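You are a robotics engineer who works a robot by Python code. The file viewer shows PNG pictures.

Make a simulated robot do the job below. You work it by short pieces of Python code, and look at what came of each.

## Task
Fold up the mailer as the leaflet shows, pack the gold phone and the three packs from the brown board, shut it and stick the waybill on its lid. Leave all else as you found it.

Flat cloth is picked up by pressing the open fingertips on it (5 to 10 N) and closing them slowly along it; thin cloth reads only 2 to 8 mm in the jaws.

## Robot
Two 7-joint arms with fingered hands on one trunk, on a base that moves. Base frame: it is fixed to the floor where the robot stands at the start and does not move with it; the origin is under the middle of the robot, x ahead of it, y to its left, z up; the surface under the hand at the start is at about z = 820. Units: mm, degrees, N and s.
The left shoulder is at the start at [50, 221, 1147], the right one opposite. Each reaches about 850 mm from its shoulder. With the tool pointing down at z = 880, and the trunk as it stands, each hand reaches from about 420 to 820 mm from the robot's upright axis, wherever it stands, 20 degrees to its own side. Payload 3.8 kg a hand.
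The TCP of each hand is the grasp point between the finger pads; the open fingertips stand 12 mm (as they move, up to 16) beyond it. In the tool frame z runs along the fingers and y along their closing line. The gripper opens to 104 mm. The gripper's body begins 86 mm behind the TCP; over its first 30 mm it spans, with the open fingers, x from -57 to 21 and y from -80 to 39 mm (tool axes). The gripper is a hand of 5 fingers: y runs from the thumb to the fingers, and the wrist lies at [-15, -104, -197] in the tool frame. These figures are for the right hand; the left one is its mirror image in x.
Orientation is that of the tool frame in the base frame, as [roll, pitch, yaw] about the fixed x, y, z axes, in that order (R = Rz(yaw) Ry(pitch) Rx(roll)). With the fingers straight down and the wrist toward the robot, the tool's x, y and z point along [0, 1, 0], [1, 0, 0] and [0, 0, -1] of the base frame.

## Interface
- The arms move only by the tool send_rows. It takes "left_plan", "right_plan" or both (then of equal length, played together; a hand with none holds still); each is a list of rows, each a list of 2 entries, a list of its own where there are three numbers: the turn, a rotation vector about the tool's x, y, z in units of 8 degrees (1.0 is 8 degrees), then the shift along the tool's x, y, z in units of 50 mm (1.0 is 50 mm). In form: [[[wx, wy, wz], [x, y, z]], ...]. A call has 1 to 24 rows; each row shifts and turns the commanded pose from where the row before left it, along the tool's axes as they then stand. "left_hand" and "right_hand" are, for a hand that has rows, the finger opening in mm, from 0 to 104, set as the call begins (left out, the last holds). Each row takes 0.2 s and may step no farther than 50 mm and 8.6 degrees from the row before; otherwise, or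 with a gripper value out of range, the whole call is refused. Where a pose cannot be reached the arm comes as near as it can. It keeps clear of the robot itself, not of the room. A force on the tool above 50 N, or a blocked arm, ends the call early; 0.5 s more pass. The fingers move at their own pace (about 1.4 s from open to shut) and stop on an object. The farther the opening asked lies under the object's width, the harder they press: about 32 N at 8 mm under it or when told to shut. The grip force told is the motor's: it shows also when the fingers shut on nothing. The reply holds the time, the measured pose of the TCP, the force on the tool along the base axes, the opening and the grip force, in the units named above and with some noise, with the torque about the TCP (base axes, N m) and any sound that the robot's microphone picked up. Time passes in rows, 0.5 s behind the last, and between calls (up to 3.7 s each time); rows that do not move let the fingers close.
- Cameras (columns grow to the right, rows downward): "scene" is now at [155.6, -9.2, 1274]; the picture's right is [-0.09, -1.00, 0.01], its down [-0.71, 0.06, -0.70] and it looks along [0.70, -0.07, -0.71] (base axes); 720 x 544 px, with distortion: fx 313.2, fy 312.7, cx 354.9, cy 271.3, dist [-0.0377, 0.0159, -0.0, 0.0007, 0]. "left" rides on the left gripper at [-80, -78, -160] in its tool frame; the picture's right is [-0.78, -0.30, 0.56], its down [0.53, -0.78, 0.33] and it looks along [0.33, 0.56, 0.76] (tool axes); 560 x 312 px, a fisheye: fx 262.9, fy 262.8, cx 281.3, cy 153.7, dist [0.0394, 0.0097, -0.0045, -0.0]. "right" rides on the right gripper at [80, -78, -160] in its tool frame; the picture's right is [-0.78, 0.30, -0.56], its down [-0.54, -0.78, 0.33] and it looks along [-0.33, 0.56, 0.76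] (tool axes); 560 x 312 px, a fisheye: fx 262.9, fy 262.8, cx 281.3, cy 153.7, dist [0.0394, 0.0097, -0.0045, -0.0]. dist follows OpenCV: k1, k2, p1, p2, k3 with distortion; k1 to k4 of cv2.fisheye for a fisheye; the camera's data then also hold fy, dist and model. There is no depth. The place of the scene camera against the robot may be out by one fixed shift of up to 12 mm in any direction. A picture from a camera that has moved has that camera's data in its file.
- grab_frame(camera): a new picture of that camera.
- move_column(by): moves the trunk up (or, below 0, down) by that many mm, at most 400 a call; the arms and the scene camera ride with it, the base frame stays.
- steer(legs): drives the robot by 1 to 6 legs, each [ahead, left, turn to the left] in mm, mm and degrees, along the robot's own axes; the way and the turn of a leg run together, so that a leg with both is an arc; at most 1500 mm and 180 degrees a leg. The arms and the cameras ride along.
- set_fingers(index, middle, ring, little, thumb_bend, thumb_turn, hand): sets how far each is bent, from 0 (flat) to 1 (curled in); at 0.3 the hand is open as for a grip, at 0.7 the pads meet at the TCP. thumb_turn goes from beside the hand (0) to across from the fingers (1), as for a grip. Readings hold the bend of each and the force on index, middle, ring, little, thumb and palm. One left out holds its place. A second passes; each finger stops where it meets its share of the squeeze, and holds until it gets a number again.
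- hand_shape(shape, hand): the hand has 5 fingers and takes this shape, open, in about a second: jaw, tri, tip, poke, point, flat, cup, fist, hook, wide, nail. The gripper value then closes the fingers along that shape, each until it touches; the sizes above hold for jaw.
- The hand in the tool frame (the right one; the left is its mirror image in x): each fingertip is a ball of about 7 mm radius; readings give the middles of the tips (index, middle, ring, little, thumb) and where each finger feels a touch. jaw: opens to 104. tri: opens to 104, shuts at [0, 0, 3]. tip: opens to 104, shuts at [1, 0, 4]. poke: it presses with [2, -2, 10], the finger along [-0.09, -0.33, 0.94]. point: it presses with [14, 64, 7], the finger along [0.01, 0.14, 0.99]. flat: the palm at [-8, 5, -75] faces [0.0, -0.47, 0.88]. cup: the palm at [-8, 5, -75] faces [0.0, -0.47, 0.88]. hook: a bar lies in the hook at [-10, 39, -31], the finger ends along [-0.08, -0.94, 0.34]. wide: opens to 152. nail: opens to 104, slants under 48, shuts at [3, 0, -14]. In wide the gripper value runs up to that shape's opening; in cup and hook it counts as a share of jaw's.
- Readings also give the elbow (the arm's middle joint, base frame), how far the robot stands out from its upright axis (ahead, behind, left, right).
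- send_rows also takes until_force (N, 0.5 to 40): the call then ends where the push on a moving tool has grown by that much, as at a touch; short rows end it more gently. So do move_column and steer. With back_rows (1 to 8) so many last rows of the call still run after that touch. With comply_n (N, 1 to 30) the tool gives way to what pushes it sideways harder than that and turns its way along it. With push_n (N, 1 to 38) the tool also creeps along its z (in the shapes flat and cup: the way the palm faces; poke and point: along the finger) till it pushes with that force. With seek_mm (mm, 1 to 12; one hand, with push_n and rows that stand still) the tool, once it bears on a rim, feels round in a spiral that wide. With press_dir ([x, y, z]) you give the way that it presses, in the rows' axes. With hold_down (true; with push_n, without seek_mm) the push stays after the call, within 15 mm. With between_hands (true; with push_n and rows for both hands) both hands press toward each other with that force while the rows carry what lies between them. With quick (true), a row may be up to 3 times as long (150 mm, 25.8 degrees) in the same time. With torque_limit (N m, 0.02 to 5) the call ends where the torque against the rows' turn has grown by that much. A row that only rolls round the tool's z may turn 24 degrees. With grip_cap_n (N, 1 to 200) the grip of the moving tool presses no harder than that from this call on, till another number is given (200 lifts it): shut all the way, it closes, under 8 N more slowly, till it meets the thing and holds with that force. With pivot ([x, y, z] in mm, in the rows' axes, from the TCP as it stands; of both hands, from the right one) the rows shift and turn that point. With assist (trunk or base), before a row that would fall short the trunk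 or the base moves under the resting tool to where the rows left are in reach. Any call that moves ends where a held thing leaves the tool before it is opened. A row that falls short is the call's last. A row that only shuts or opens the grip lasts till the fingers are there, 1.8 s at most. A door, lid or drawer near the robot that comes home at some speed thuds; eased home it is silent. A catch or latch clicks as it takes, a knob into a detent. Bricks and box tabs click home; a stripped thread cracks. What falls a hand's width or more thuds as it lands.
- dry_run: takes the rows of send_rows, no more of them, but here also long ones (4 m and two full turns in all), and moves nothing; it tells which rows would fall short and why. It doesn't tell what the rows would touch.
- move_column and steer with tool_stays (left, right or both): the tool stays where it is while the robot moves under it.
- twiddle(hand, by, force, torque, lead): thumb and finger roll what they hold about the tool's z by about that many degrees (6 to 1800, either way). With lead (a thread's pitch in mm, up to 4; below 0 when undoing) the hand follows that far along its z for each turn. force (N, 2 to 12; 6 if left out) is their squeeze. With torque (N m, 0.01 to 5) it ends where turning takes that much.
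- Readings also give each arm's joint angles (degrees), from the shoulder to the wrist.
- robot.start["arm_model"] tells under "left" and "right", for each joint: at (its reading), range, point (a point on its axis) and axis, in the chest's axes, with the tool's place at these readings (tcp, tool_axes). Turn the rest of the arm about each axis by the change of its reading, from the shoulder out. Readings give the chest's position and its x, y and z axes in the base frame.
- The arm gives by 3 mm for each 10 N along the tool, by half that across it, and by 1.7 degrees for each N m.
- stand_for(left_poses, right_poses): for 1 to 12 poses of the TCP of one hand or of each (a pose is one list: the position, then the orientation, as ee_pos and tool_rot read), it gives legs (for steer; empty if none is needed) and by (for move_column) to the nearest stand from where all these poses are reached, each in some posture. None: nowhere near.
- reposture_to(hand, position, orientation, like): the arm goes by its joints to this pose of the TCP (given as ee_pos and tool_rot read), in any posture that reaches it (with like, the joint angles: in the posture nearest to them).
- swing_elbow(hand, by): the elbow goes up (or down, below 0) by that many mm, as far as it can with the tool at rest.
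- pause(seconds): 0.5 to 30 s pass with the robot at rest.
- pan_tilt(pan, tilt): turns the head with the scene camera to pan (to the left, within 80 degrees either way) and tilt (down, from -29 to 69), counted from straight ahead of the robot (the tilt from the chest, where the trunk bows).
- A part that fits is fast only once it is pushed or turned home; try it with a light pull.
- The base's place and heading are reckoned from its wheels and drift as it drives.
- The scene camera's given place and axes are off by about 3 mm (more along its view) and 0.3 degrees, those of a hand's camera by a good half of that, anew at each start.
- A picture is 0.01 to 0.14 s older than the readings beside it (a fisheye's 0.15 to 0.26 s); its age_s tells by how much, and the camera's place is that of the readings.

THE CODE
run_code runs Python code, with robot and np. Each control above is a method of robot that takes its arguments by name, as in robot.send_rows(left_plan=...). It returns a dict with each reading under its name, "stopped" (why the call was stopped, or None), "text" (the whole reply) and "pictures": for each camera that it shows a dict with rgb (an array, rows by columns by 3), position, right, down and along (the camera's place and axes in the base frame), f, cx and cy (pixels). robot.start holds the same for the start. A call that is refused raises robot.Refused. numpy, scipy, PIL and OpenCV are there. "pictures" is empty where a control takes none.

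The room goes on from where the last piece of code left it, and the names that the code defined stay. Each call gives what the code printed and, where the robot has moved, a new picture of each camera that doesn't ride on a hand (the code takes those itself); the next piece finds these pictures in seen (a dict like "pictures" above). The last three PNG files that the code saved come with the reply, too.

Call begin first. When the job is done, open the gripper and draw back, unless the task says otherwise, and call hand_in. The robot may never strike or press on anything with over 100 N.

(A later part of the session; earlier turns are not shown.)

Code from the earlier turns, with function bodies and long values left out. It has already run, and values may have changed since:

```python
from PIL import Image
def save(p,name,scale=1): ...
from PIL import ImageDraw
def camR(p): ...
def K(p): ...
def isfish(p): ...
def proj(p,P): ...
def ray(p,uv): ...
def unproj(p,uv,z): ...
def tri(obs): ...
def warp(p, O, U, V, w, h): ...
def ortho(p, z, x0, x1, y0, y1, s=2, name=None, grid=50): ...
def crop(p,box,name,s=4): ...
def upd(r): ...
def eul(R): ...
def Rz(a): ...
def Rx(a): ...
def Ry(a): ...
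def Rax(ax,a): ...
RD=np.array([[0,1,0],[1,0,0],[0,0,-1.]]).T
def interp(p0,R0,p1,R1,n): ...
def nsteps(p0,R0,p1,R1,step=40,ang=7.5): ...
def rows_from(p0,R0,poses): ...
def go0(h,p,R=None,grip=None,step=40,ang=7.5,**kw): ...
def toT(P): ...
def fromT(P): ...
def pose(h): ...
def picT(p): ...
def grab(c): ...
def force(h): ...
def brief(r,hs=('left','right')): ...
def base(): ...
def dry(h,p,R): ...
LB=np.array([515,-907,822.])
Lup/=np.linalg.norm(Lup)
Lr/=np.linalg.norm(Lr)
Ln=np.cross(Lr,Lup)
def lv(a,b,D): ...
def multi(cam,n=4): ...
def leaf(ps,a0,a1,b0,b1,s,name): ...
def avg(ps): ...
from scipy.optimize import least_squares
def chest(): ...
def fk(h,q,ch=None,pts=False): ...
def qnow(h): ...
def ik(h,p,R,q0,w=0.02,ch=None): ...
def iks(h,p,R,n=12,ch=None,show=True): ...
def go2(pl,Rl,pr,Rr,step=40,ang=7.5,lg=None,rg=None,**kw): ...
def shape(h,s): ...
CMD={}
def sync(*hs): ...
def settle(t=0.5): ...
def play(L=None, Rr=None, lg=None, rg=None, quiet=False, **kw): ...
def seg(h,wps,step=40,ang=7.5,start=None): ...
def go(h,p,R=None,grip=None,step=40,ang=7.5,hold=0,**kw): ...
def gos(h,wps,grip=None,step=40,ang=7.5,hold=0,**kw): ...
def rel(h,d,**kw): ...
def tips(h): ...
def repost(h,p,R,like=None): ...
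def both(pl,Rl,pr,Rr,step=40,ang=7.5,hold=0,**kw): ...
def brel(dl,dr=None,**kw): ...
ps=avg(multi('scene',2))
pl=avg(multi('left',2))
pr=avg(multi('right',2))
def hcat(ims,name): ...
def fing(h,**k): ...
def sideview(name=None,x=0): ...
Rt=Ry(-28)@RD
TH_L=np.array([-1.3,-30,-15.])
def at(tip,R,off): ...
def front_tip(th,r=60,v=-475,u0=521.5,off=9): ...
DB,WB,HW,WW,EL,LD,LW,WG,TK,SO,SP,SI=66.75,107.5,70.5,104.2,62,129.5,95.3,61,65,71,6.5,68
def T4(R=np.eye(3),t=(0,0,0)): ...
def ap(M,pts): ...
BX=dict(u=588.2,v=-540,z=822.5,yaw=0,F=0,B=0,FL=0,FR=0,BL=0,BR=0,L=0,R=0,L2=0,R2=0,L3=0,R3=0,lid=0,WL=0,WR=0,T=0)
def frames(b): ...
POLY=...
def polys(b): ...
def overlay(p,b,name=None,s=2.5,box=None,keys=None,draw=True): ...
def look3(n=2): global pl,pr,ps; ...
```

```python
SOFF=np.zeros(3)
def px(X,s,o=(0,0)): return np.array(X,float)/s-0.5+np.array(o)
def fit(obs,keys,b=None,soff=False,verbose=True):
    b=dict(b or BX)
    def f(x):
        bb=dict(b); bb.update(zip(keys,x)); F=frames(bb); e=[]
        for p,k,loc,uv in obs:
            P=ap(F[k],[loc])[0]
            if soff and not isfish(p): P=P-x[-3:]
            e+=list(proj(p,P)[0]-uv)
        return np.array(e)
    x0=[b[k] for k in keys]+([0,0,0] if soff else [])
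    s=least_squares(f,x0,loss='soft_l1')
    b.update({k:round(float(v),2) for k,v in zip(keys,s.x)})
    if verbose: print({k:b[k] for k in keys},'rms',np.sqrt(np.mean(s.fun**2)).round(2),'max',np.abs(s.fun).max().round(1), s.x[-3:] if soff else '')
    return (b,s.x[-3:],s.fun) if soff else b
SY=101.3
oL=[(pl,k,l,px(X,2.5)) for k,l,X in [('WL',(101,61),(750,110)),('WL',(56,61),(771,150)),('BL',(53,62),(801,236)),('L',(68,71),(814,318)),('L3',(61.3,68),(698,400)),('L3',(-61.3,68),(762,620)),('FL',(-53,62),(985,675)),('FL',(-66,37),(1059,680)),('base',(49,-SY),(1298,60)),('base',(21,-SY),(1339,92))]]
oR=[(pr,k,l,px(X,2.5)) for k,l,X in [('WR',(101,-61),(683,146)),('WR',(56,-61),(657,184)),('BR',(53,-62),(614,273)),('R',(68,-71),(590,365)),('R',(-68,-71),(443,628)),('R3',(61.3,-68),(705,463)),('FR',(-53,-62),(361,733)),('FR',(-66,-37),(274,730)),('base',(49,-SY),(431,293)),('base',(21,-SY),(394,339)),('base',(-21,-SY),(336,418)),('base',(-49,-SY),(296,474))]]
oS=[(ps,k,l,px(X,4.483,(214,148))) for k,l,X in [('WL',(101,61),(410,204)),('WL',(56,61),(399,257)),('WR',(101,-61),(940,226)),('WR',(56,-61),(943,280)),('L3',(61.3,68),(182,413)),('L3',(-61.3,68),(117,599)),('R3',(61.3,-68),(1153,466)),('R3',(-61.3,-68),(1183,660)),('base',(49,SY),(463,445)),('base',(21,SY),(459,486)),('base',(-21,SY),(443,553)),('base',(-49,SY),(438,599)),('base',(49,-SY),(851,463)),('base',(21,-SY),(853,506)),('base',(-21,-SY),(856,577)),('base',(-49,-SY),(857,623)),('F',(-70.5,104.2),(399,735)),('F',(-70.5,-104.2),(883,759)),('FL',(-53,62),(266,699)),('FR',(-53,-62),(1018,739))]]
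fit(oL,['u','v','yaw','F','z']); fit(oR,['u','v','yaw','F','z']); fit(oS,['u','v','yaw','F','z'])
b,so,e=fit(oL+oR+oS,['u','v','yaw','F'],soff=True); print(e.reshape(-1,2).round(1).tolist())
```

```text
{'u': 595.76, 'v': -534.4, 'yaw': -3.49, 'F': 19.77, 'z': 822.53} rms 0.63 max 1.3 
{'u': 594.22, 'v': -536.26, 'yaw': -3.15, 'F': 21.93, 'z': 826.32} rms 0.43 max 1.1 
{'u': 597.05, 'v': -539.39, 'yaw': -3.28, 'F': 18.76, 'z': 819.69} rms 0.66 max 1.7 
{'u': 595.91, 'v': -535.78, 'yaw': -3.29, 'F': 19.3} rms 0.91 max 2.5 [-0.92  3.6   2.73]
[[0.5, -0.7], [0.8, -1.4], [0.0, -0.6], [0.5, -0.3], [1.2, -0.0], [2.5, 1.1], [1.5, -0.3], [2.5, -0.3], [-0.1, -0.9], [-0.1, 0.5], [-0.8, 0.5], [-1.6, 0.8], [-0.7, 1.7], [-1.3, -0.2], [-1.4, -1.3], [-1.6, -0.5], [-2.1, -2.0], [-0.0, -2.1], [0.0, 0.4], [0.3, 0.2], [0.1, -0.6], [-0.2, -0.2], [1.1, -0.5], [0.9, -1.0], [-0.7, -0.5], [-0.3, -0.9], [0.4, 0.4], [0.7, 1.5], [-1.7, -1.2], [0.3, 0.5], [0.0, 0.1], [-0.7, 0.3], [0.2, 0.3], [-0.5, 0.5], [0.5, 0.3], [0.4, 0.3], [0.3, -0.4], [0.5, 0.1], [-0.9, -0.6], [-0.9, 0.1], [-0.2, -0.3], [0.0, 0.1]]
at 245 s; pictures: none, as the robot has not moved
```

```python
COFF={'scene':None,'left':np.zeros(3),'right':camR(pr)@np.array([1.6,1.3,-3.8])}
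SOFF=np.array([-0.9,3.6,2.7])
def grab(c):
    p=picT(robot.grab_frame(camera=c)['pictures'][c])
    p['position']=p['position']+(SOFF if c=='scene' else camR(p).T@COFF[c]); return p
BX.update(u=595.8,v=-535.3,yaw=-3.3,F=19.5)
def W(x,y,z=0): return ap(frames(BX)['base'],[(x,y,z)])[0]
def RB(yaw=0,pitch=0,roll=0): return Rz(BX['yaw']+yaw)@Ry(-pitch)@Rx(roll)@RD
gos('right',[(W(22,-38,90),RB(90)),(W(22,-38,18),RB(90))],grip=72,step=30,hold=1)
r=rel('right',[0,0,0],push_n=25,hold=10,hold_down=True); print(tips('right'))
def ftip(th,r=60,y=62,off=9):
    t=np.radians(th); return W(-DB-r*np.cos(t)-off*np.sin(t),y,r*np.sin(t)-off*np.cos(t))
Rt=RB(0,28)
gos('left',[at(ftip(10,85)+[0,40,70],Rt,TH_L),at(ftip(10,85)+[0,0,20],Rt,TH_L)],step=30)
gos('left',[at(ftip(10,85),Rt,TH_L),at(ftip(10,60),Rt,TH_L)],step=8)
for a0,a1 in((15,40),(40,65),(65,90)):
    r=play(L=[at(ftip(a),Rt,TH_L) for a in np.linspace(a0,a1,6)])
    print(a1,tips('left')[4],r['right_finger forces'])
save(grab('left'),'l.png',2)
```

```text
t 250.7 stopped: None
  right [ 613.8 -577.5  834.6] [-179.8   -0.3  176.5] F [-0.7 -0.   1.8] M [ 0.09 -0.03  0.01] gap 72.3 gf 0.1 ff [0.1, 2.9, 0.1, 0.0, 0.1, 0.0]
t 253.3 stopped: None
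  right [ 614.9 -576.1  834. ] [179.6   0.1 176.5] F [-4.3 -3.4 26.5] M [ 0.24 -0.08  0.08] gap 70.9 gf 0.1 ff [0.1, 16.4, 0.0, 0.1, 9.3, 0.1]
[[ 611.37 -531.69  830.4 ]
 [ 627.98 -533.71  831.52]
 [ 645.39 -534.    834.56]
 [ 660.14 -534.79  847.78]
 [ 612.3  -619.71  830.  ]]
t 256.1 stopped: None
  left [ 483.9 -464.3  849.3] [151.8  -0.3  86.7] F [ 0.4  0.7 -0.4] M [-0.02 -0.01  0.02] gap 44.4 gf 0.2 ff [0.0, 0.1, 0.0, 0.0, 0.0, 0.0]
t 257.9 stopped: None
  left [ 506.4 -465.4  826. ] [151.8  -0.3  86.7] F [-0.2  0.2 -0.4] M [-0.01  0.02  0.01] gap 44.4 gf 0.0 ff [0.0, 0.0, 0.0, 0.1, 0.0, 0.1]
t 259.6 stopped: None
  left [ 513.7 -463.5  854.2] [151.7  -0.3  86.7] F [-2.2 -0.1 -3.5] M [ 0.   -0.1  -0.03] gap 43.8 gf 0.2 ff [0.0, 0.0, 0.1, 0.0, 3.7, 0.0]
40 [ 480.99 -463.02  851.82] [11.7, 3.7, 0.0, 0.1, 9.7, 0.0]
t 261.2 stopped: None
  left [ 534.2 -465.6  874.5] [151.6  -0.3  86.6] F [-3.   0.7 -3.9] M [-0.04 -0.1  -0.02] gap 43.8 gf 0.0 ff [0.0, 0.0, 0.0, 0.1, 4.1, 0.1]
65 [ 500.55 -464.75  873.37] [11.8, 3.6, 0.0, 0.0, 10.3, 0.0]
t 262.8 stopped: None
  left [ 556.9 -468.9  883.6] [151.8  -0.3  86.8] F [-3.5 -0.  -1. ] M [ 0.01 -0.05  0.03] gap 44.1 gf 0.0 ff [0.0, 0.0, 0.1, 0.0, 3.7, 0.0]
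90 [ 523.28 -468.25  882.59] [11.5, 3.5, 0.0, 0.0, 10.2, 0.0]
at 263 s; pictures: scene, l.png
```

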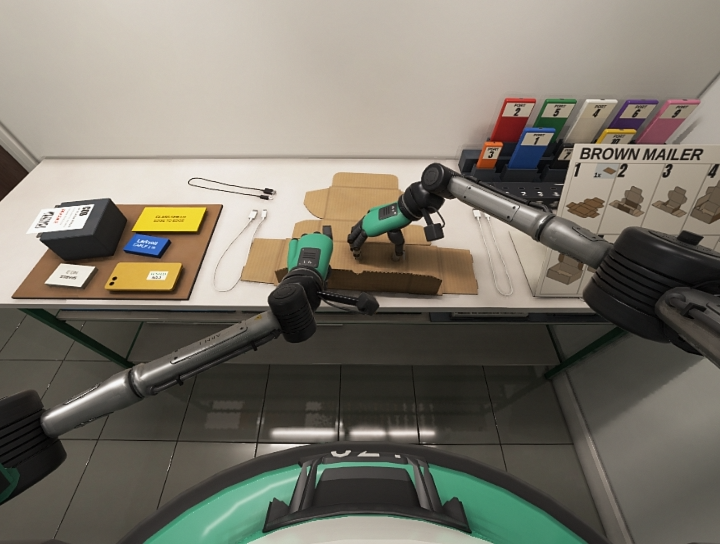

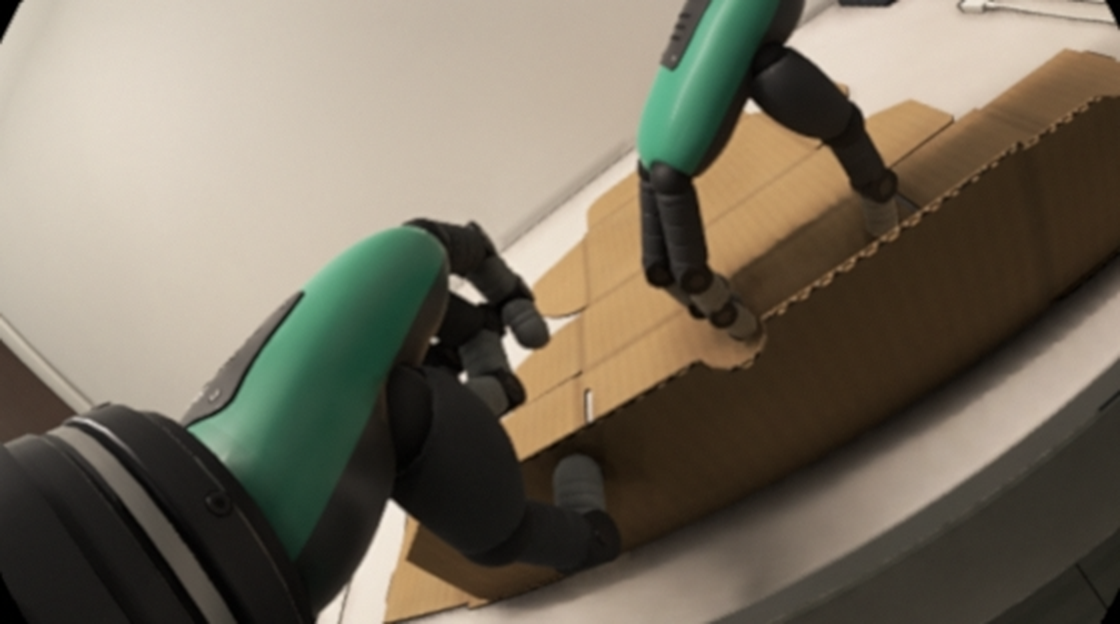

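```python
def loc(P): 
    M=frames(BX)['base']; return (np.asarray(P)-M[:3,3])@M[:3,:3]
def fang(P):
    l=loc(P); dx=-(l[0]+DB); dz=l[2]; return np.degrees(np.arctan2(dz,dx)+np.arcsin(9/np.hypot(dx,dz)))
for a0,a1 in((90,110),(110,125),(125,115),(115,105),(105,95),(95,88),(88,81),(81,74)):
    r=play(L=[at(ftip(a),Rt,TH_L) for a in np.linspace(a0,a1,5)[1:]],quiet=True)
    print(a1,round(fang(tips('left')[4]),1),r['left_finger forces'],force('left'),r['stopped'])
    if a1==125: pm=grab('left')
save(pm,'m.png',2); overlay(grab('left'),dict(BX,F=85),'l.png')
```

```text
110 108.2 [0.0, 0.1, 0.0, 0.0, 5.1, 0.1] [-3.58  0.57 -1.2 ] None
125 124.1 [0.0, 0.0, 0.0, 0.0, 6.5, 0.0] [-4.68  0.08 -0.9 ] None
115 116.0 [0.1, 0.1, 0.1, 0.0, 1.9, 0.1] [-1.91  1.25  1.5 ] None
105 105.7 [0.0, 0.0, 0.0, 0.0, 1.2, 0.0] [-2.    0.58  0.8 ] None
95 95.6 [0.0, 0.0, 0.1, 0.0, 1.2, 0.1] [-1.27  0.3   0.  ] None
88 87.6 [0.0, 0.1, 0.1, 0.1, 0.2, 0.1] [-0.45  0.38 -0.4 ] None
81 81.0 [0.0, 0.0, 0.1, 0.0, 0.0, 0.0] [ 0.32 -0.63 -0.5 ] None
74 74.4 [0.1, 0.1, 0.0, 0.0, 0.1, 0.1] [ 0.28  0.41 -0.1 ] None
l.png box (0, 0, 560, 312) s 2.5
at 273 s; pictures: scene, m.png, l.png
```

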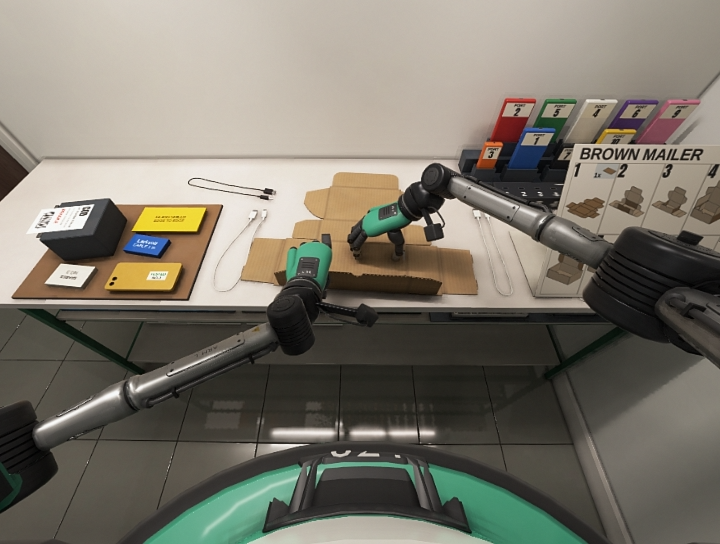

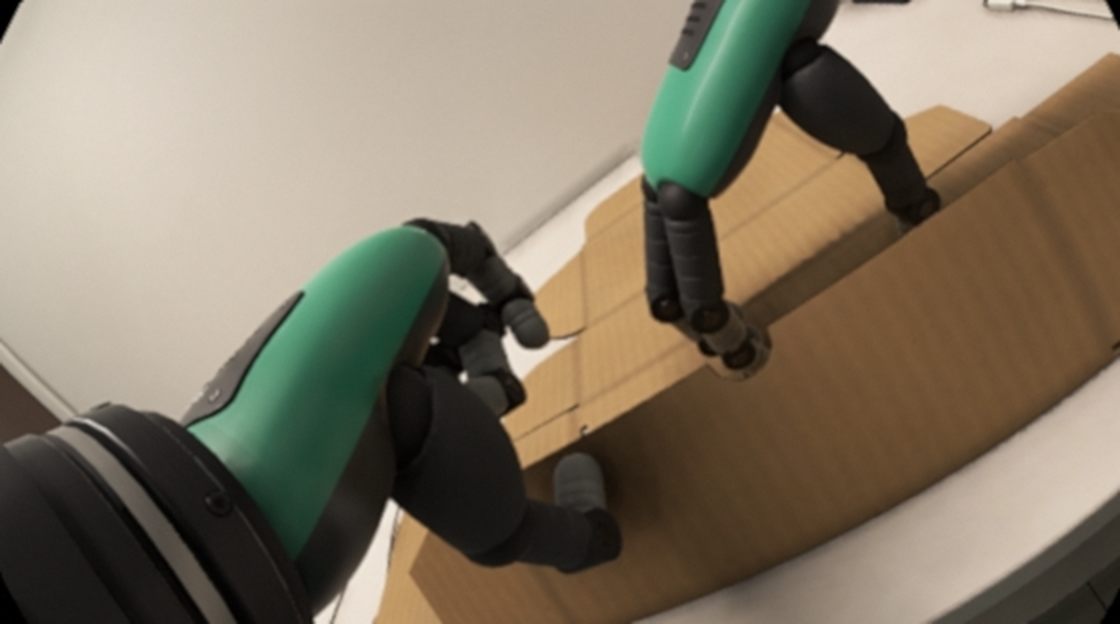

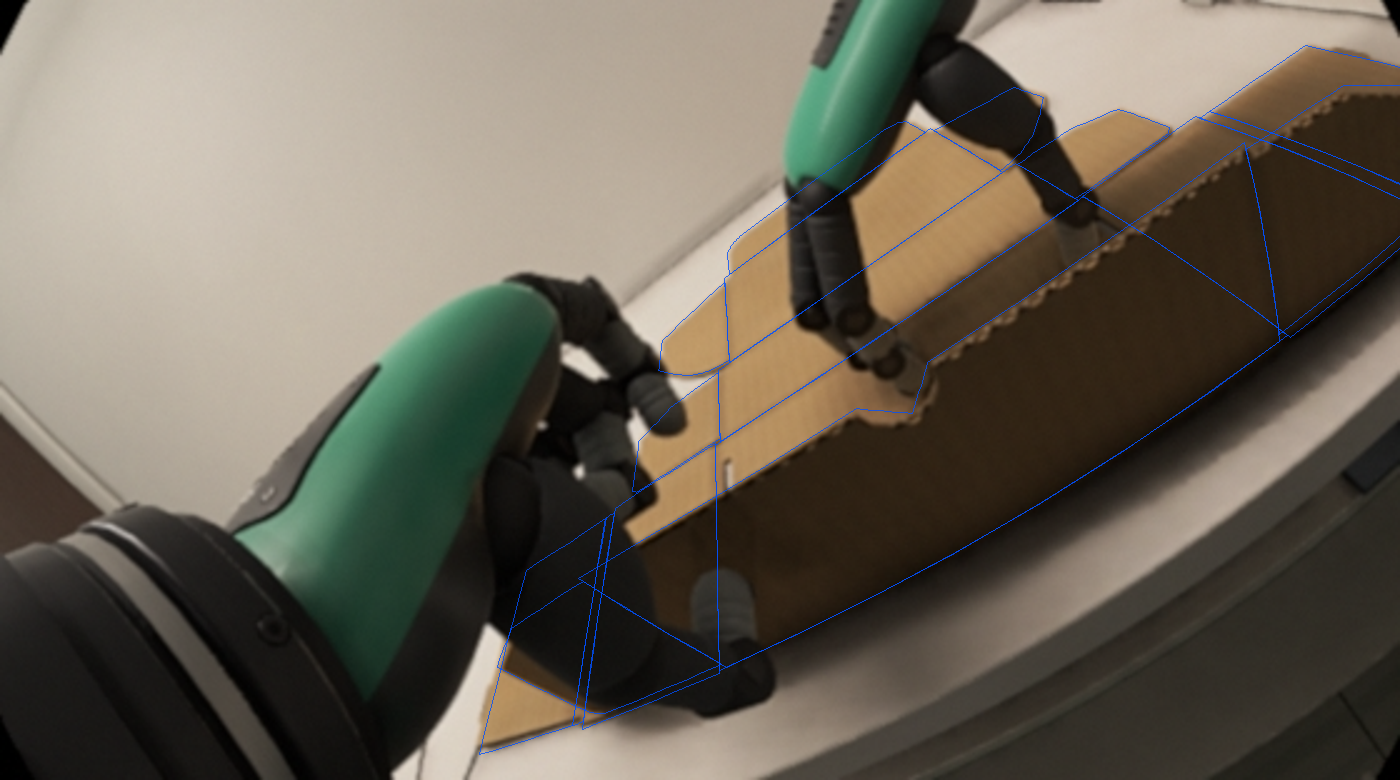

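```python
r=play(L=[at(ftip(a),Rt,TH_L) for a in np.linspace(74,129,12)],quiet=True); print(fang(tips('left')[4]),r['left_finger forces'])
r=play(L=[at(ftip(a),Rt,TH_L) for a in np.linspace(129,78,10)],quiet=True)
overlay(grab('left'),dict(BX,F=89),'l.png')
gos('left',[(CMD['left'][0]+[-8,0,45],Rt),([560,-300,960],RD)],step=25)
sync('right'); rel('right',[0,0,90],step=25)
go('right',[600,-740,950],RD)
FP={'flat':[(24,-76),(65,-54),(84,-35),(97,-20)],'point':[(24,-76),(51,-40),(58,-14),(63,0)],'poke':[(24,-76),(22,-32),(12,-8),(3,4)],
    'nail':[(24,-76),(52,-40),(41,-17),(29,-14)],'curl':[(24,-76),(26,-28),(0,-28),(-8,-50)]}
def fjaw(y):
    t=(y-22)/37; a=np.array([(24,-76),(42,-31),(33,-7),(22,4.)]); b=np.array([(24,-76),(57,-43),(61,-16),(59,3.)]); return a+(b-a)*t
TP={'poke':[(12,-30,-88),(10,-45,-48),(10,-22,-25),(8,-2,-40)],'point':[(12,-28,-88),(15,-22,-47),(17,6,-27),(18,32,-27)],'nail':[(12,-30,-88),(5,-46,-48),(2,-53,-17),(1,-30,-15)],
    'side':[(15,-25,-92),(35,5,-72),(45,30,-55),(49,49,-42)]}
def tjaw(y):
    t=(y-23)/36; a=np.array([(12,-30,-88),(5,-42,-48),(2,-35,-14),(0,-23,3.)]); b=np.array([(12,-30,-88),(5,-43,-48),(2,-53,-16),(0,-59,2.)]); return a+(b-a)*t
def handmodel(h,fs,th):
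    # fs: 4 finger poses (name or jaw tip y), th: thumb pose
    sp=[]
    def chain(P,rs,nm):
        P=np.array(P,float)
        for i in range(len(P)-1):
            n=max(2,int(np.linalg.norm(P[i+1]-P[i])/7))
            for t in np.linspace(0,1,n+1)[(1 if i else 0):]: sp.append((P[i]+(P[i+1]-P[i])*t,rs[i]+(rs[i+1]-rs[i])*t,nm+('tip' if (i==len(P)-2 and t==1) else str(i))))
    for f,x,dz,nm in zip(fs,(7,-10,-27,-44),(0,0,-3,-15),'imrl'):
        Q=np.array(FP[f] if isinstance(f,str) else fjaw(f),float)
        if f=='curl': dz=dz*0.4
        xs=np.linspace(x,{'point':13.7,'poke':2,'nail':1.3}.get(f,x) if nm=='i' else x,4)
        chain(np.c_[xs,Q[:,0],Q[:,1]+dz*np.array([0.4,0.7,0.9,1])],(10,9,8,7),nm)
    chain(TP[th] if isinstance(th,str) else tjaw(th),(16,10,9,7),'t')
    for x in(5,-15,-40): chain([(x,15,-78),(x*0.7-5,-45,-112)],(15,18),'palm')
    chain([(-15,-57,-130),(-15,-104,-197)],(34,46),'wrist'); chain([(80,-78,-160),(30,-95,-190)],(28,12),'cam')
    C=np.array([s[0] for s in sp]); 
    if h=='left': C[:,0]*=-1
    return C,np.array([s[1] for s in sp]),[s[2] for s in sp]
HM={}
for h in('left','right'):
    HM[h]={'point':handmodel(h,['point','curl','curl','curl'],'point'),'poke':handmodel(h,['poke','curl','curl','curl'],'poke'),'nail':handmodel(h,['nail','curl','curl','curl'],'nail'),
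           'flat':handmodel(h,['flat']*4,'side'),'flat1':handmodel(h,['flat','curl','curl','curl'],'point')}
def jawmodel(h,g,n=4): return handmodel(h,[g/2+7]*n+['curl']*(4-n),g/2+8)
def pdist(C,M,poly):
    l=(C-M[:3,3])@M[:3,:3]; P=np.array(poly,float); xy=l[:,:2]
    d2=np.full(len(C),1e9); inside=np.zeros(len(C),bool)
    for i in range(len(P)):
        a,b=P[i],P[(i+1)%len(P)]; t=np.clip((xy-a)@(b-a)/((b-a)@(b-a)),0,1); d2=np.minimum(d2,np.linalg.norm(xy-a-t[:,None]*(b-a),axis=1))
        if a[1]!=b[1]: inside^=((a[1]>xy[:,1])!=(b[1]>xy[:,1]))&(xy[:,0]<(b[0]-a[0])*(xy[:,1]-a[1])/(b[1]-a[1])+a[0])
    return np.hypot(np.where(inside,0,d2),l[:,2]+1)-1
ENV={'leaflet':(T4(np.c_[Lr,Lup,Ln],LB),[(0,0),(420,0),(420,300),(0,300)]),'table':(T4(np.eye(3),(0,0,820.5)),[(488,-1378),(993,-1378),(993,340),(488,340)]),
     'wall':(T4(Ry(-90),(995,0,0)),[(0,-1500),(2000,-1500),(2000,500),(0,500)]),'rack':(T4(Rx(90),(0,-828,0)),[(880,820),(990,820),(990,900),(880,900)])}
def clear(model,P,R,b=None,lim=8,skip=(),other=None):
    C,rad,nm=model; C=P+C@R.T; out={}
    items=dict(ENV)
    if b is not None:
        F=frames(b); items.update({k:(F[k],POLY[k]) for k in POLY})
    for k,(M,poly) in items.items():
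        if k in skip: continue
        d=pdist(C,M,poly)-rad; i=d.argmin()
        if d[i]<lim: out[k]=(nm[i],round(float(d[i])))
    if other is not None:
        (C2,r2,n2),P2,R2=other; C2=P2+C2@R2.T
        D=np.linalg.norm(C[:,None]-C2[None],axis=2)-rad[:,None]-r2[None]; i,j=np.unravel_index(D.argmin(),D.shape)
        if D[i,j]<lim+15: out['other']=(nm[i],n2[j],round(float(D[i,j])))
    return out
BX['F']=89
look3(); overlay(pr,BX,'r.png'); overlay(ps,BX,'s.png',box='auto')
```

```text
127.36354318781738 [0.0, 0.1, 0.1, 0.1, 5.4, 0.0]
l.png box (0, 0, 560, 312) s 2.5
t 280.5 stopped: None
  left [ 558.8 -299.   961.1] [179.6  -0.4  89.8] F [ 0.2 -0.  -0.9] M [-0.03 -0.02  0.02] gap 44.1 gf 0.0 ff [0.0, 0.0, 0.1, 0.0, 0.0, 0.0]
t 282.3 stopped: None
  right [ 615.2 -577.8  909.7] [-179.3   -0.7  176.5] F [-0.3 -0.5 -0.9] M [0.02 0.02 0.01] gap 73.6 gf 0.0 ff [0.0, 0.0, 0.1, 0.0, 0.0, 0.0]
t 285.2 stopped: None
  right [ 599.3 -740.8  938.3] [-179.9    0.7   89.8] F [ 0.4  0.1 -0.6] M [ 0.02 -0.02 -0.03] gap 73.6 gf 0.1 ff [0.1, 0.1, 0.0, 0.0, 0.0, 0.0]
r.png box (0, 0, 560, 312) s 2.5
s.png box (215, 147, 502, 321) s 4.53
at 285 s; pictures: scene, l.png, r.png, s.png
```

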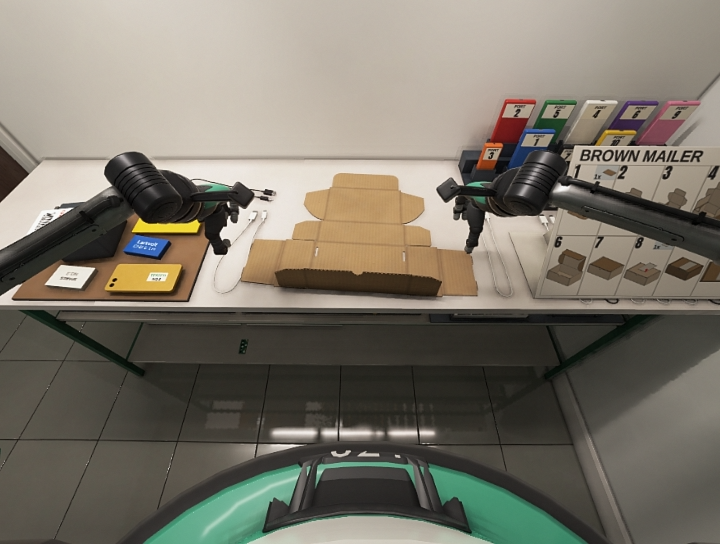

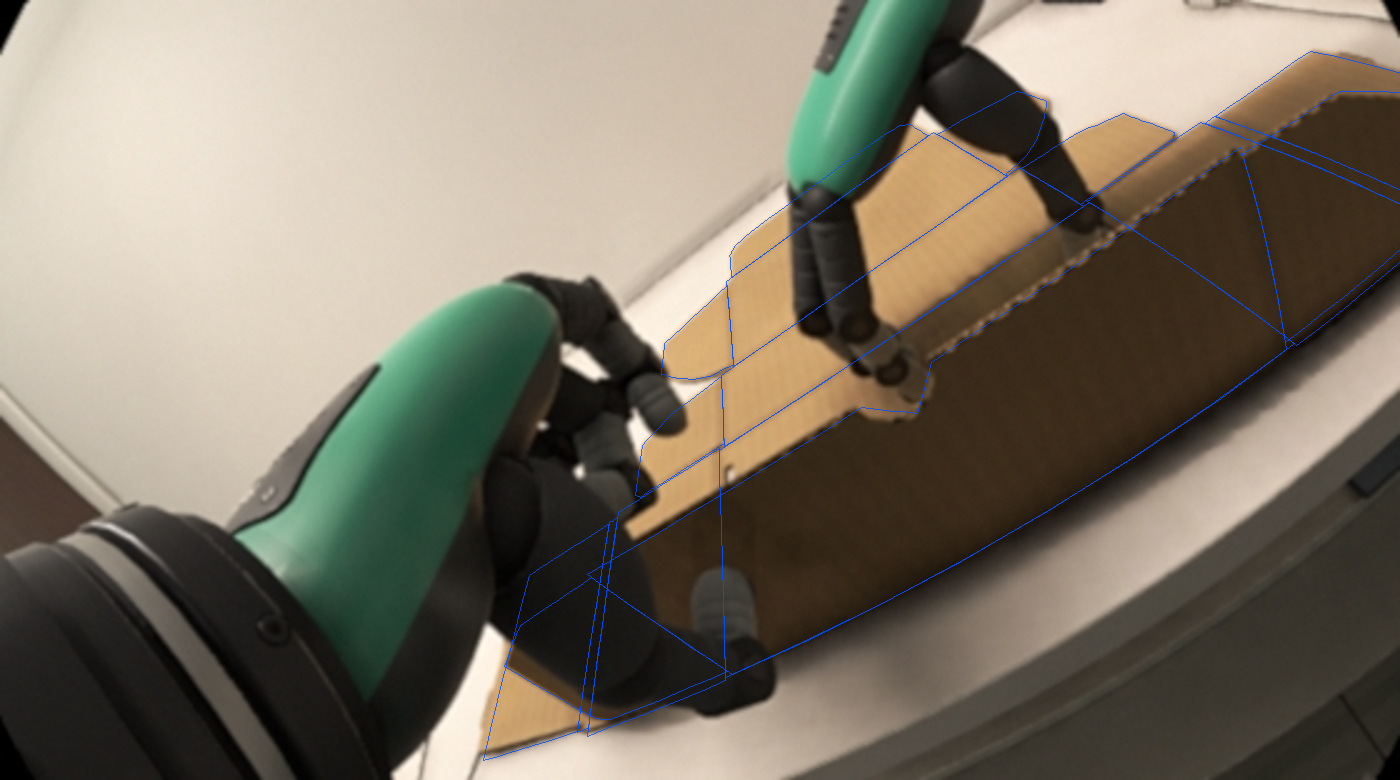

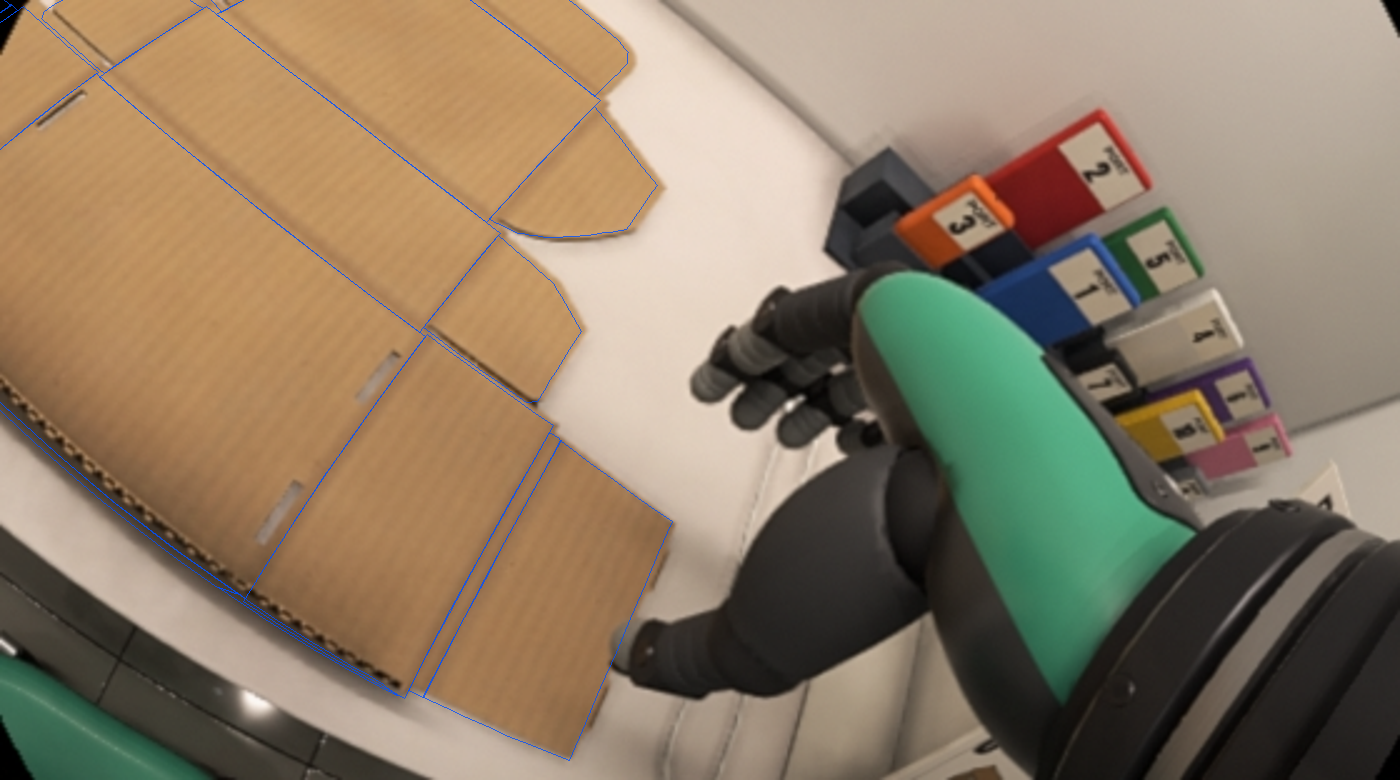

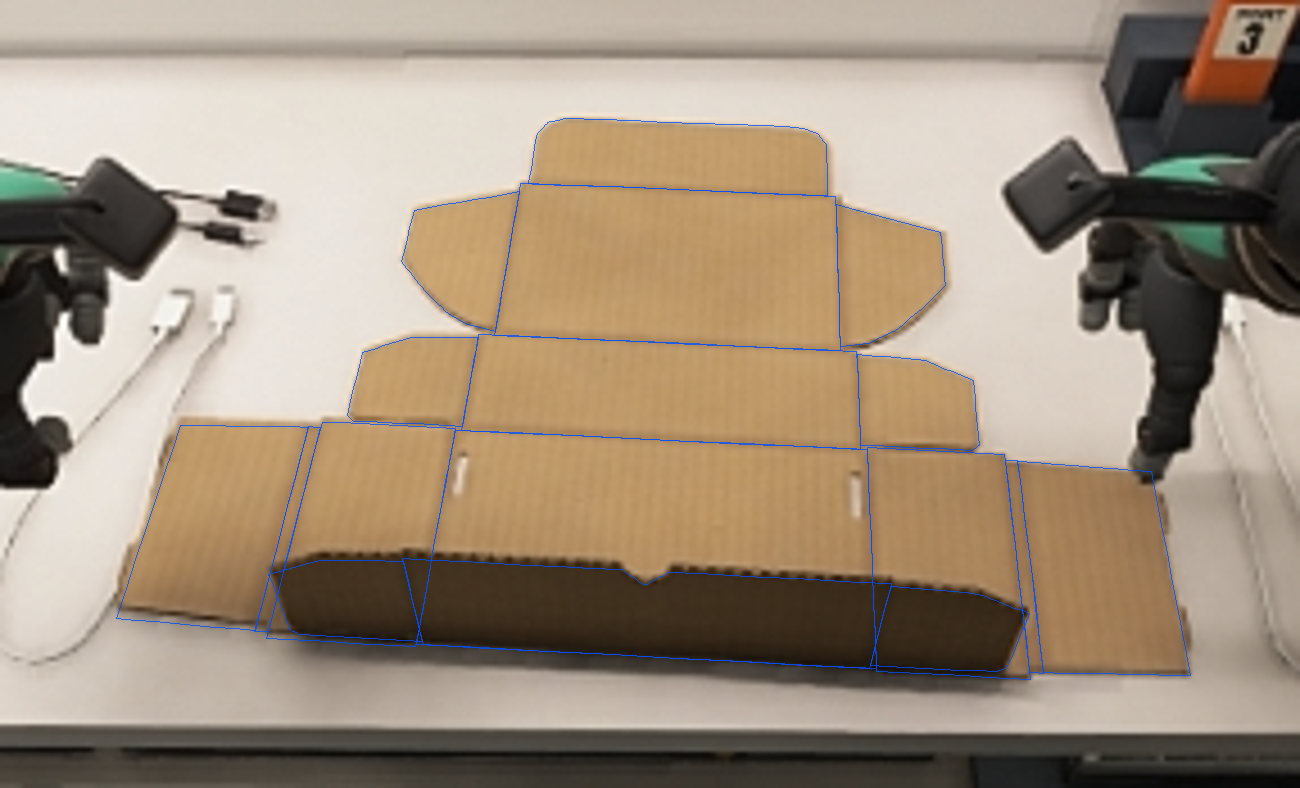

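```python
settle(); sync()
Rq=Rz(-100)@RD
print(dry('left',[430,-300,1000],Rq))
go('left',[430,-300,1000],Rq,hold=1)
pq=grab('left'); im=Image.fromarray(pq['rgb']).resize((1400,780),Image.BICUBIC); d=ImageDraw.Draw(im)
for u in range(100,501,100):
    uv=(proj(pq,[[u,-533,z] for z in range(0,901,50)])+0.5)*2.5; d.line([tuple(x) for x in uv],fill=(255,0,0)); d.text(tuple(uv[12]),str(u),fill=(255,255,0))
for z in(200,400,600,800):
    uv=(proj(pq,[[u,-533,z] for u in range(100,501,25)])+0.5)*2.5; d.line([tuple(x) for x in uv],fill=(0,0,255)); d.text(tuple(uv[-1]),'z%d'%z,fill=(255,255,0))
im.save('l.png')
```

```text
every row is in reach
left fingertips at the last pose, as now bent (base frame): [[292.0, -448.0, 1016.0], [317.0, -424.0, 1049.0], [333.0, -429.0, 1057.0], [343.0, -434.0, 1064.0], [321.0, -397.0, 1017.0]]
t 289.4 stopped: None
  left [ 428.1 -300.  1001.8] [179.8   0.  -10. ] F [-0.2  0.2 -0.3] M [ 0.02 -0.02  0.02] gap 44.1 gf 0.1 ff [0.0, 0.0, 0.0, 0.0, 0.0, 0.0]
at 289 s; pictures: scene, l.png
```

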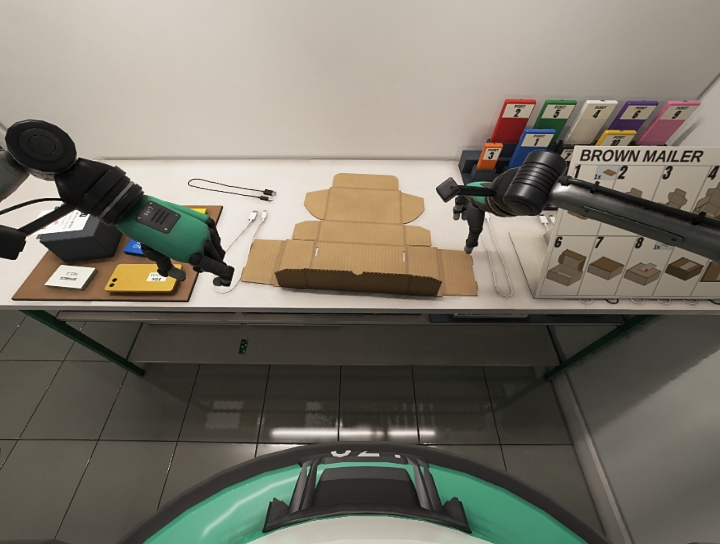

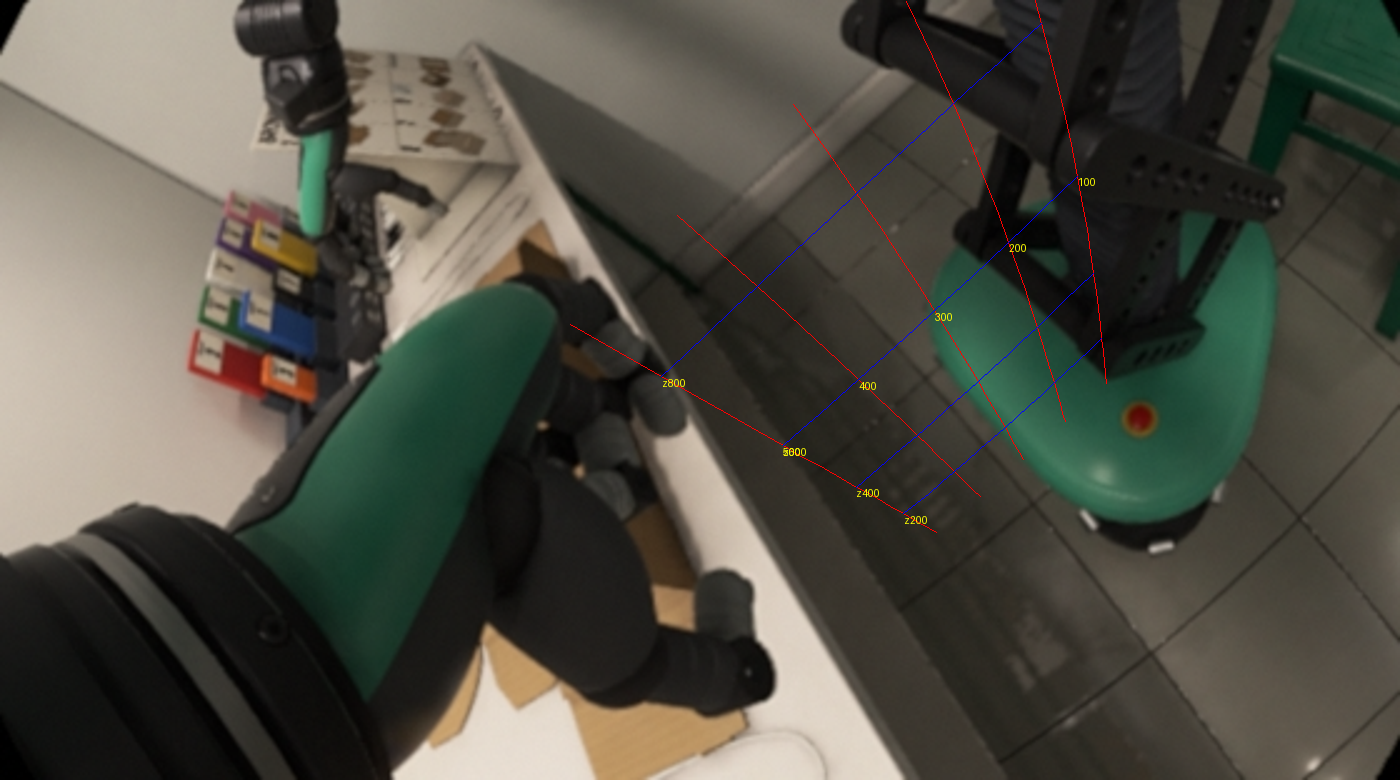

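```python
ET=np.array([0,0.754,0.657]); PT=np.array([0,-0.657,0.754])
def R_ep(e,p):
    e=np.array(e,float);e/=np.linalg.norm(e);p=np.array(p,float);p=p-e*(p@e);p/=np.linalg.norm(p)
    return np.c_[np.cross(e,p),e,p]@np.c_[np.cross(ET,PT),ET,PT].T
MID_L=np.array([10.1,106.6,-18.5]); IDX_L=np.array([-12,96,-24.])
def backpose(th,r,y,tau,psi,roll,off=10):
    # th wall angle; hand rolled to 'roll' deg (0 palm up)
    t=np.radians(th); rh=np.array([np.cos(t),0,np.sin(t)]); nh=np.array([np.sin(t),0,-np.cos(t)])
    tip=np.array([DB,y,0])+r*rh+off*nh
    q=np.radians(roll); rq=np.array([np.cos(q),0,np.sin(q)]); nq=np.array([np.sin(q),0,-np.cos(q)])
    ta,ps_=np.radians(tau),np.radians(psi)
    e=(np.array([0,-1,0])*np.cos(ps_)+rq*np.sin(ps_))*np.cos(ta)+nq*np.sin(ta)
    R=Rz(BX['yaw'])@R_ep(e,-nq)
    return at(W(*tip),R,MID_L)
HM['left']['flat']=handmodel('left',['flat',[(24,-76),(66,-55),(90,-36),(106.6,-18.5)] and 'flat','flat','flat'],'side')
C_,r_,n_=HM['left']['flat']
for i,nm in enumerate(n_):
    if nm[0]=='m': C_[i,1]+=10*(C_[i,1]-24)/73
    if nm[0]=='l': C_[i,1]-=21*(C_[i,1]-24)/73; C_[i,0]+=10*(C_[i,1]-24)/52
ch2=(np.array([211,-533,1152.]),Ry(8))
q=np.array([60,40,-60,90,-100,-40,20.])
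for th,r,y,tau,psi,roll in[(0,150,165,28,15,0),(0,150,120,25,15,0),(10,135,80,15,15,0),(25,125,70,10,10,15),(45,120,65,0,5,35),(70,120,65,-8,0,65),(90,120,65,-10,-5,85),(110,120,65,-10,-10,100),(135,120,65,-10,-15,115)]:
    P,R=backpose(th,r,y,tau,psi,roll,off=10 if th else -5)
    if th==0 and y==165: o=iks('left',P,R,n=10,ch=ch2); q=max(o,key=lambda x:x[1])[0] if o else q
    q,e,m=ik('left',P,R,q,ch=ch2)
    print(th,P.round(0),q.round(0),round(e,1),round(m),clear(HM['left']['flat'],P,R,dict(BX,B=th)))
```

```text
left [ 70.  46. -74.  57. -25.  66. -99.] margin 49 elbow [ 452. -122. 1049.]
left [ 100.   -4.  135.   57.  118.  104. -133.] margin 11 elbow [ 544. -313. 1136.]
left [  98.   -6.  130.   57.  -56. -106.   48.] margin 9 elbow [ 543. -321. 1127.]
left [ 52.  35. -31.  57. -61.  77. -87.] margin 38 elbow [ 440. -156.  985.]
left [ 59.  42. -51.  57. -44.  71. -92.] margin 44 elbow [ 443. -135. 1014.]
left [  99.   41. -134.   57. -156.  -66.   60.] margin 8 elbow [ 486. -138. 1132.]
0 [ 827. -361.  934.] [ 63.  44. -60.  57. -37.  68. -94.] 0.0 47 {'table': ('mtip', -1), 'WL': ('mtip', 3)}
0 [ 824. -400.  932.] [ 58.  41. -54.  61. -40.  65. -93.] 0.0 50 {'table': ('mtip', -1), 'WL': ('mtip', -3)}
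10 [ 802. -422.  935.] [ 48.  37. -44.  65. -38.  64. -97.] 0.0 51 {'table': ('mtip', 7), 'lid': ('rtip', -8), 'WL': ('m1', -9)}
25 [ 763. -421.  958.] [  43.   35.  -36.   66.  -38.   73. -112.] 0.0 42 {'B': ('l1', 6), 'lid': ('r1', -8), 'BL': ('l0', 6), 'WL': ('i0', -10)}
45 [ 717. -408.  971.] [  45.   31.  -36.   58.  -33.   90. -135.] 0.0 25 {'B': ('l2', -2), 'lid': ('rtip', -5), 'BL': ('l1', -2), 'WL': ('m0', -9)}
70 [ 659. -394.  972.] [  49.   31.  -36.   57.  -38.  104. -160.] 0.0 11 {'B': ('ltip', -2), 'lid': ('ltip', -3), 'BL': ('ltip', 1), 'WL': ('t1', -7)}
90 [ 612. -390.  966.] [  43.   35.  -29.   73.  -48.  103. -171.] 0.0 1 {'B': ('ltip', 2), 'lid': ('rtip', -1), 'BL': ('ltip', 4), 'WL': ('ltip', -4)}
110 [ 565. -390.  950.] [  28.   30.   -9.   91.  -66.  107. -172.] 0.0 0 {'B': ('ltip', 5), 'lid': ('rtip', -3), 'BL': ('ltip', 7), 'WL': ('ltip', -7)}
135 [ 516. -389.  912.] [  14.   19.    6.  111.  -84.  115. -172.] 22.1 0 {'lid': ('rtip', -5), 'WL': ('l2', -8)}
at 289 s; pictures: none, as the robot has not moved
```

```python
KEY=[(0,150,165,28,15,0),(0,150,120,25,15,0),(10,135,80,15,15,0),(25,125,65,5,10,20),(45,120,60,-5,5,40),(70,120,60,-12,0,65),(90,120,60,-14,-5,85),(110,120,60,-14,-10,100),(135,120,60,-14,-15,120)]
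for q in ([63,44,-60,57,143,-68,86],[70,46,-85,57,160,-68,80],[45,30,-20,57,110,-80,90]):
  print()
  for th,r,y,tau,psi,roll in KEY:
    P,R=backpose(th,r,y,tau,psi,roll,off=10 if th else -5)
    q,e,m=ik('left',P,R,np.array(q,float),ch=ch2,w=0.03)
    print(th,P.round(0),q.round(0),round(e,1),round(m),fk('left',q,ch2,True)[2][3].round(0))
```

```text
0 [ 827. -361.  934.] [ 50.  33. -26.  57. 115. -79.  94.] 0.0 36 [ 439. -163.  978.]
0 [ 824. -400.  932.] [ 46.  26. -19.  61. 108. -78.  97.] 0.0 37 [ 435. -190.  953.]
10 [ 802. -422.  935.] [ 38.  21. -12.  65. 111. -77.  93.] 0.0 38 [ 414. -212.  924.]
25 [ 756. -418.  950.] [ 38.  18. -10.  59. 120. -88.  67.] 0.0 27 [ 414. -226.  919.]
45 [ 715. -406.  962.] [  46.   18.  -17.   46.  129. -104.   43.] 0.0 11 [ 445. -229.  943.]
70 [ 664. -395.  970.] [  51.   25.  -32.   49.  137. -111.   20.] 0.0 4 [ 455. -204.  966.]
90 [ 618. -391.  966.] [  50.   36.  -41.   67.  138. -105.    5.] 0.0 10 [ 433. -154.  980.]
110 [ 571. -390.  952.] [ 44.  48. -39.  87. 134. -95.  -3.] 0.0 20 [ 393. -108.  990.]
135 [ 521. -390.  910.] [ 27.  58. -28. 108. 124. -82. -15.] 0.0 33 [329. -72. 997.]

0 [ 827. -361.  934.] [ 57.  41. -46.  57. 132. -72.  90.] 0.0 32 [ 442. -138. 1007.]
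0 [ 824. -400.  932.] [ 48.  32. -29.  61. 118. -73.  94.] 0.0 42 [ 435. -170.  968.]
10 [ 802. -422.  935.] [ 38.  21. -12.  65. 111. -77.  93.] 0.0 38 [ 414. -212.  924.]
25 [ 756. -418.  950.] [ 38.  18. -10.  59. 120. -88.  67.] 0.0 27 [ 414. -226.  919.]
45 [ 715. -406.  962.] [  46.   18.  -17.   46.  129. -104.   43.] 0.0 11 [ 445. -229.  943.]
70 [ 664. -395.  970.] [  51.   25.  -32.   49.  137. -111.   20.] 0.0 4 [ 455. -204.  966.]
90 [ 618. -391.  966.] [  50.   36.  -41.   67.  138. -105.    5.] 0.0 10 [ 433. -154.  980.]
110 [ 571. -390.  952.] [ 44.  48. -39.  87. 134. -95.  -3.] 0.0 20 [ 393. -108.  990.]
135 [ 521. -390.  910.] [ 27.  58. -28. 108. 124. -82. -15.] 0.0 33 [329. -72. 997.]

0 [ 827. -361.  934.] [ 49.  30. -20.  57. 109. -81.  95.] 0.0 34 [ 440. -173.  970.]
0 [ 824. -400.  932.] [ 46.  26. -19.  61. 108. -78.  97.] 0.0 37 [ 435. -190.  953.]
10 [ 802. -422.  935.] [ 38.  21. -12.  65. 111. -77.  93.] 0.0 38 [ 414. -212.  924.]
25 [ 756. -418.  950.] [ 38.  18. -10.  59. 120. -88.  67.] 0.0 27 [ 414. -226.  919.]
45 [ 715. -406.  962.] [  46.   18.  -17.   46.  129. -104.   43.] 0.0 11 [ 445. -229.  943.]
70 [ 664. -395.  970.] [  51.   25.  -32.   49.  137. -111.   20.] 0.0 4 [ 455. -204.  966.]
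90 [ 618. -391.  966.] [  50.   36.  -41.   67.  138. -105.    5.] 0.0 10 [ 433. -154.  980.]
110 [ 571. -390.  952.] [ 44.  48. -39.  87. 134. -95.  -3.] 0.0 20 [ 393. -108.  990.]
135 [ 521. -390.  910.] [ 27.  58. -28. 108. 124. -82. -15.] 0.0 33 [329. -72. 997.]
at 289 s; pictures: none, as the robot has not moved
```

```python
def armclear(h,q=None,ch=None,b=None):
    q=qnow(h) if q is None else q
    J=fk(h,q,ch,True)[2]; C=np.vstack([np.linspace(J[1],J[3],8),np.linspace(J[3],J[5],10)]); rad=np.r_[[55]*7,80,80,55,45,45,42,40,40,40,45,50]
    out={}; items={k:ENV[k] for k in('leaflet','table')}
    for k,(M,poly) in items.items(): out[k]=round(float((pdist(C,M,poly)-rad).min()))
    if b is not None:
        F=frames(b); out['box']=round(min(float((pdist(C,F[k],POLY[k])-rad).min()) for k in POLY))
    out['elbow']=J[3].round(0).tolist()
    return out
both([450,-300,1000],RD,[490,-660,1000],Rz(20)@RD)
print(armclear('right'),qnow('right'),armclear('left'),qnow('left'))
cp,cR=chest(); print(armclear('right',ch=(cp+[120,0,0],cR)))
```

```text
t 292.7 stopped: None
  left [ 448.6 -299.3 1003.1] [-179.7    0.1   90.3] F [ 0.4 -0.7 -0.4] M [ 0.01 -0.01 -0.04] gap 44.1 gf 0.2 ff [0.1, 0.1, 0.0, 0.0, 0.1, 0.0]
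  right [ 490.3 -660.6  999.8] [-179.5    0.3  110.3] F [-0.1  0.2  0.1] M [-0.03 -0.02 -0.01] gap 73.6 gf 0.1 ff [0.1, 0.0, 0.0, 0.1, 0.0, 0.0]
{'leaflet': 299, 'table': 337, 'elbow': [248.0, -1002.0, 1203.0]} [ 66.8  63.5 -76.7 132.4  46.6 -66.8  53.4] {'leaflet': 658, 'table': 356, 'elbow': [144.0, -24.0, 1220.0]} [ 25.6  82.2 -37.  143.3  42.3 -69.4  64.4]
{'leaflet': 208, 'table': 321, 'elbow': [368.0, -1002.0, 1203.0]}
at 293 s; pictures: scene
```

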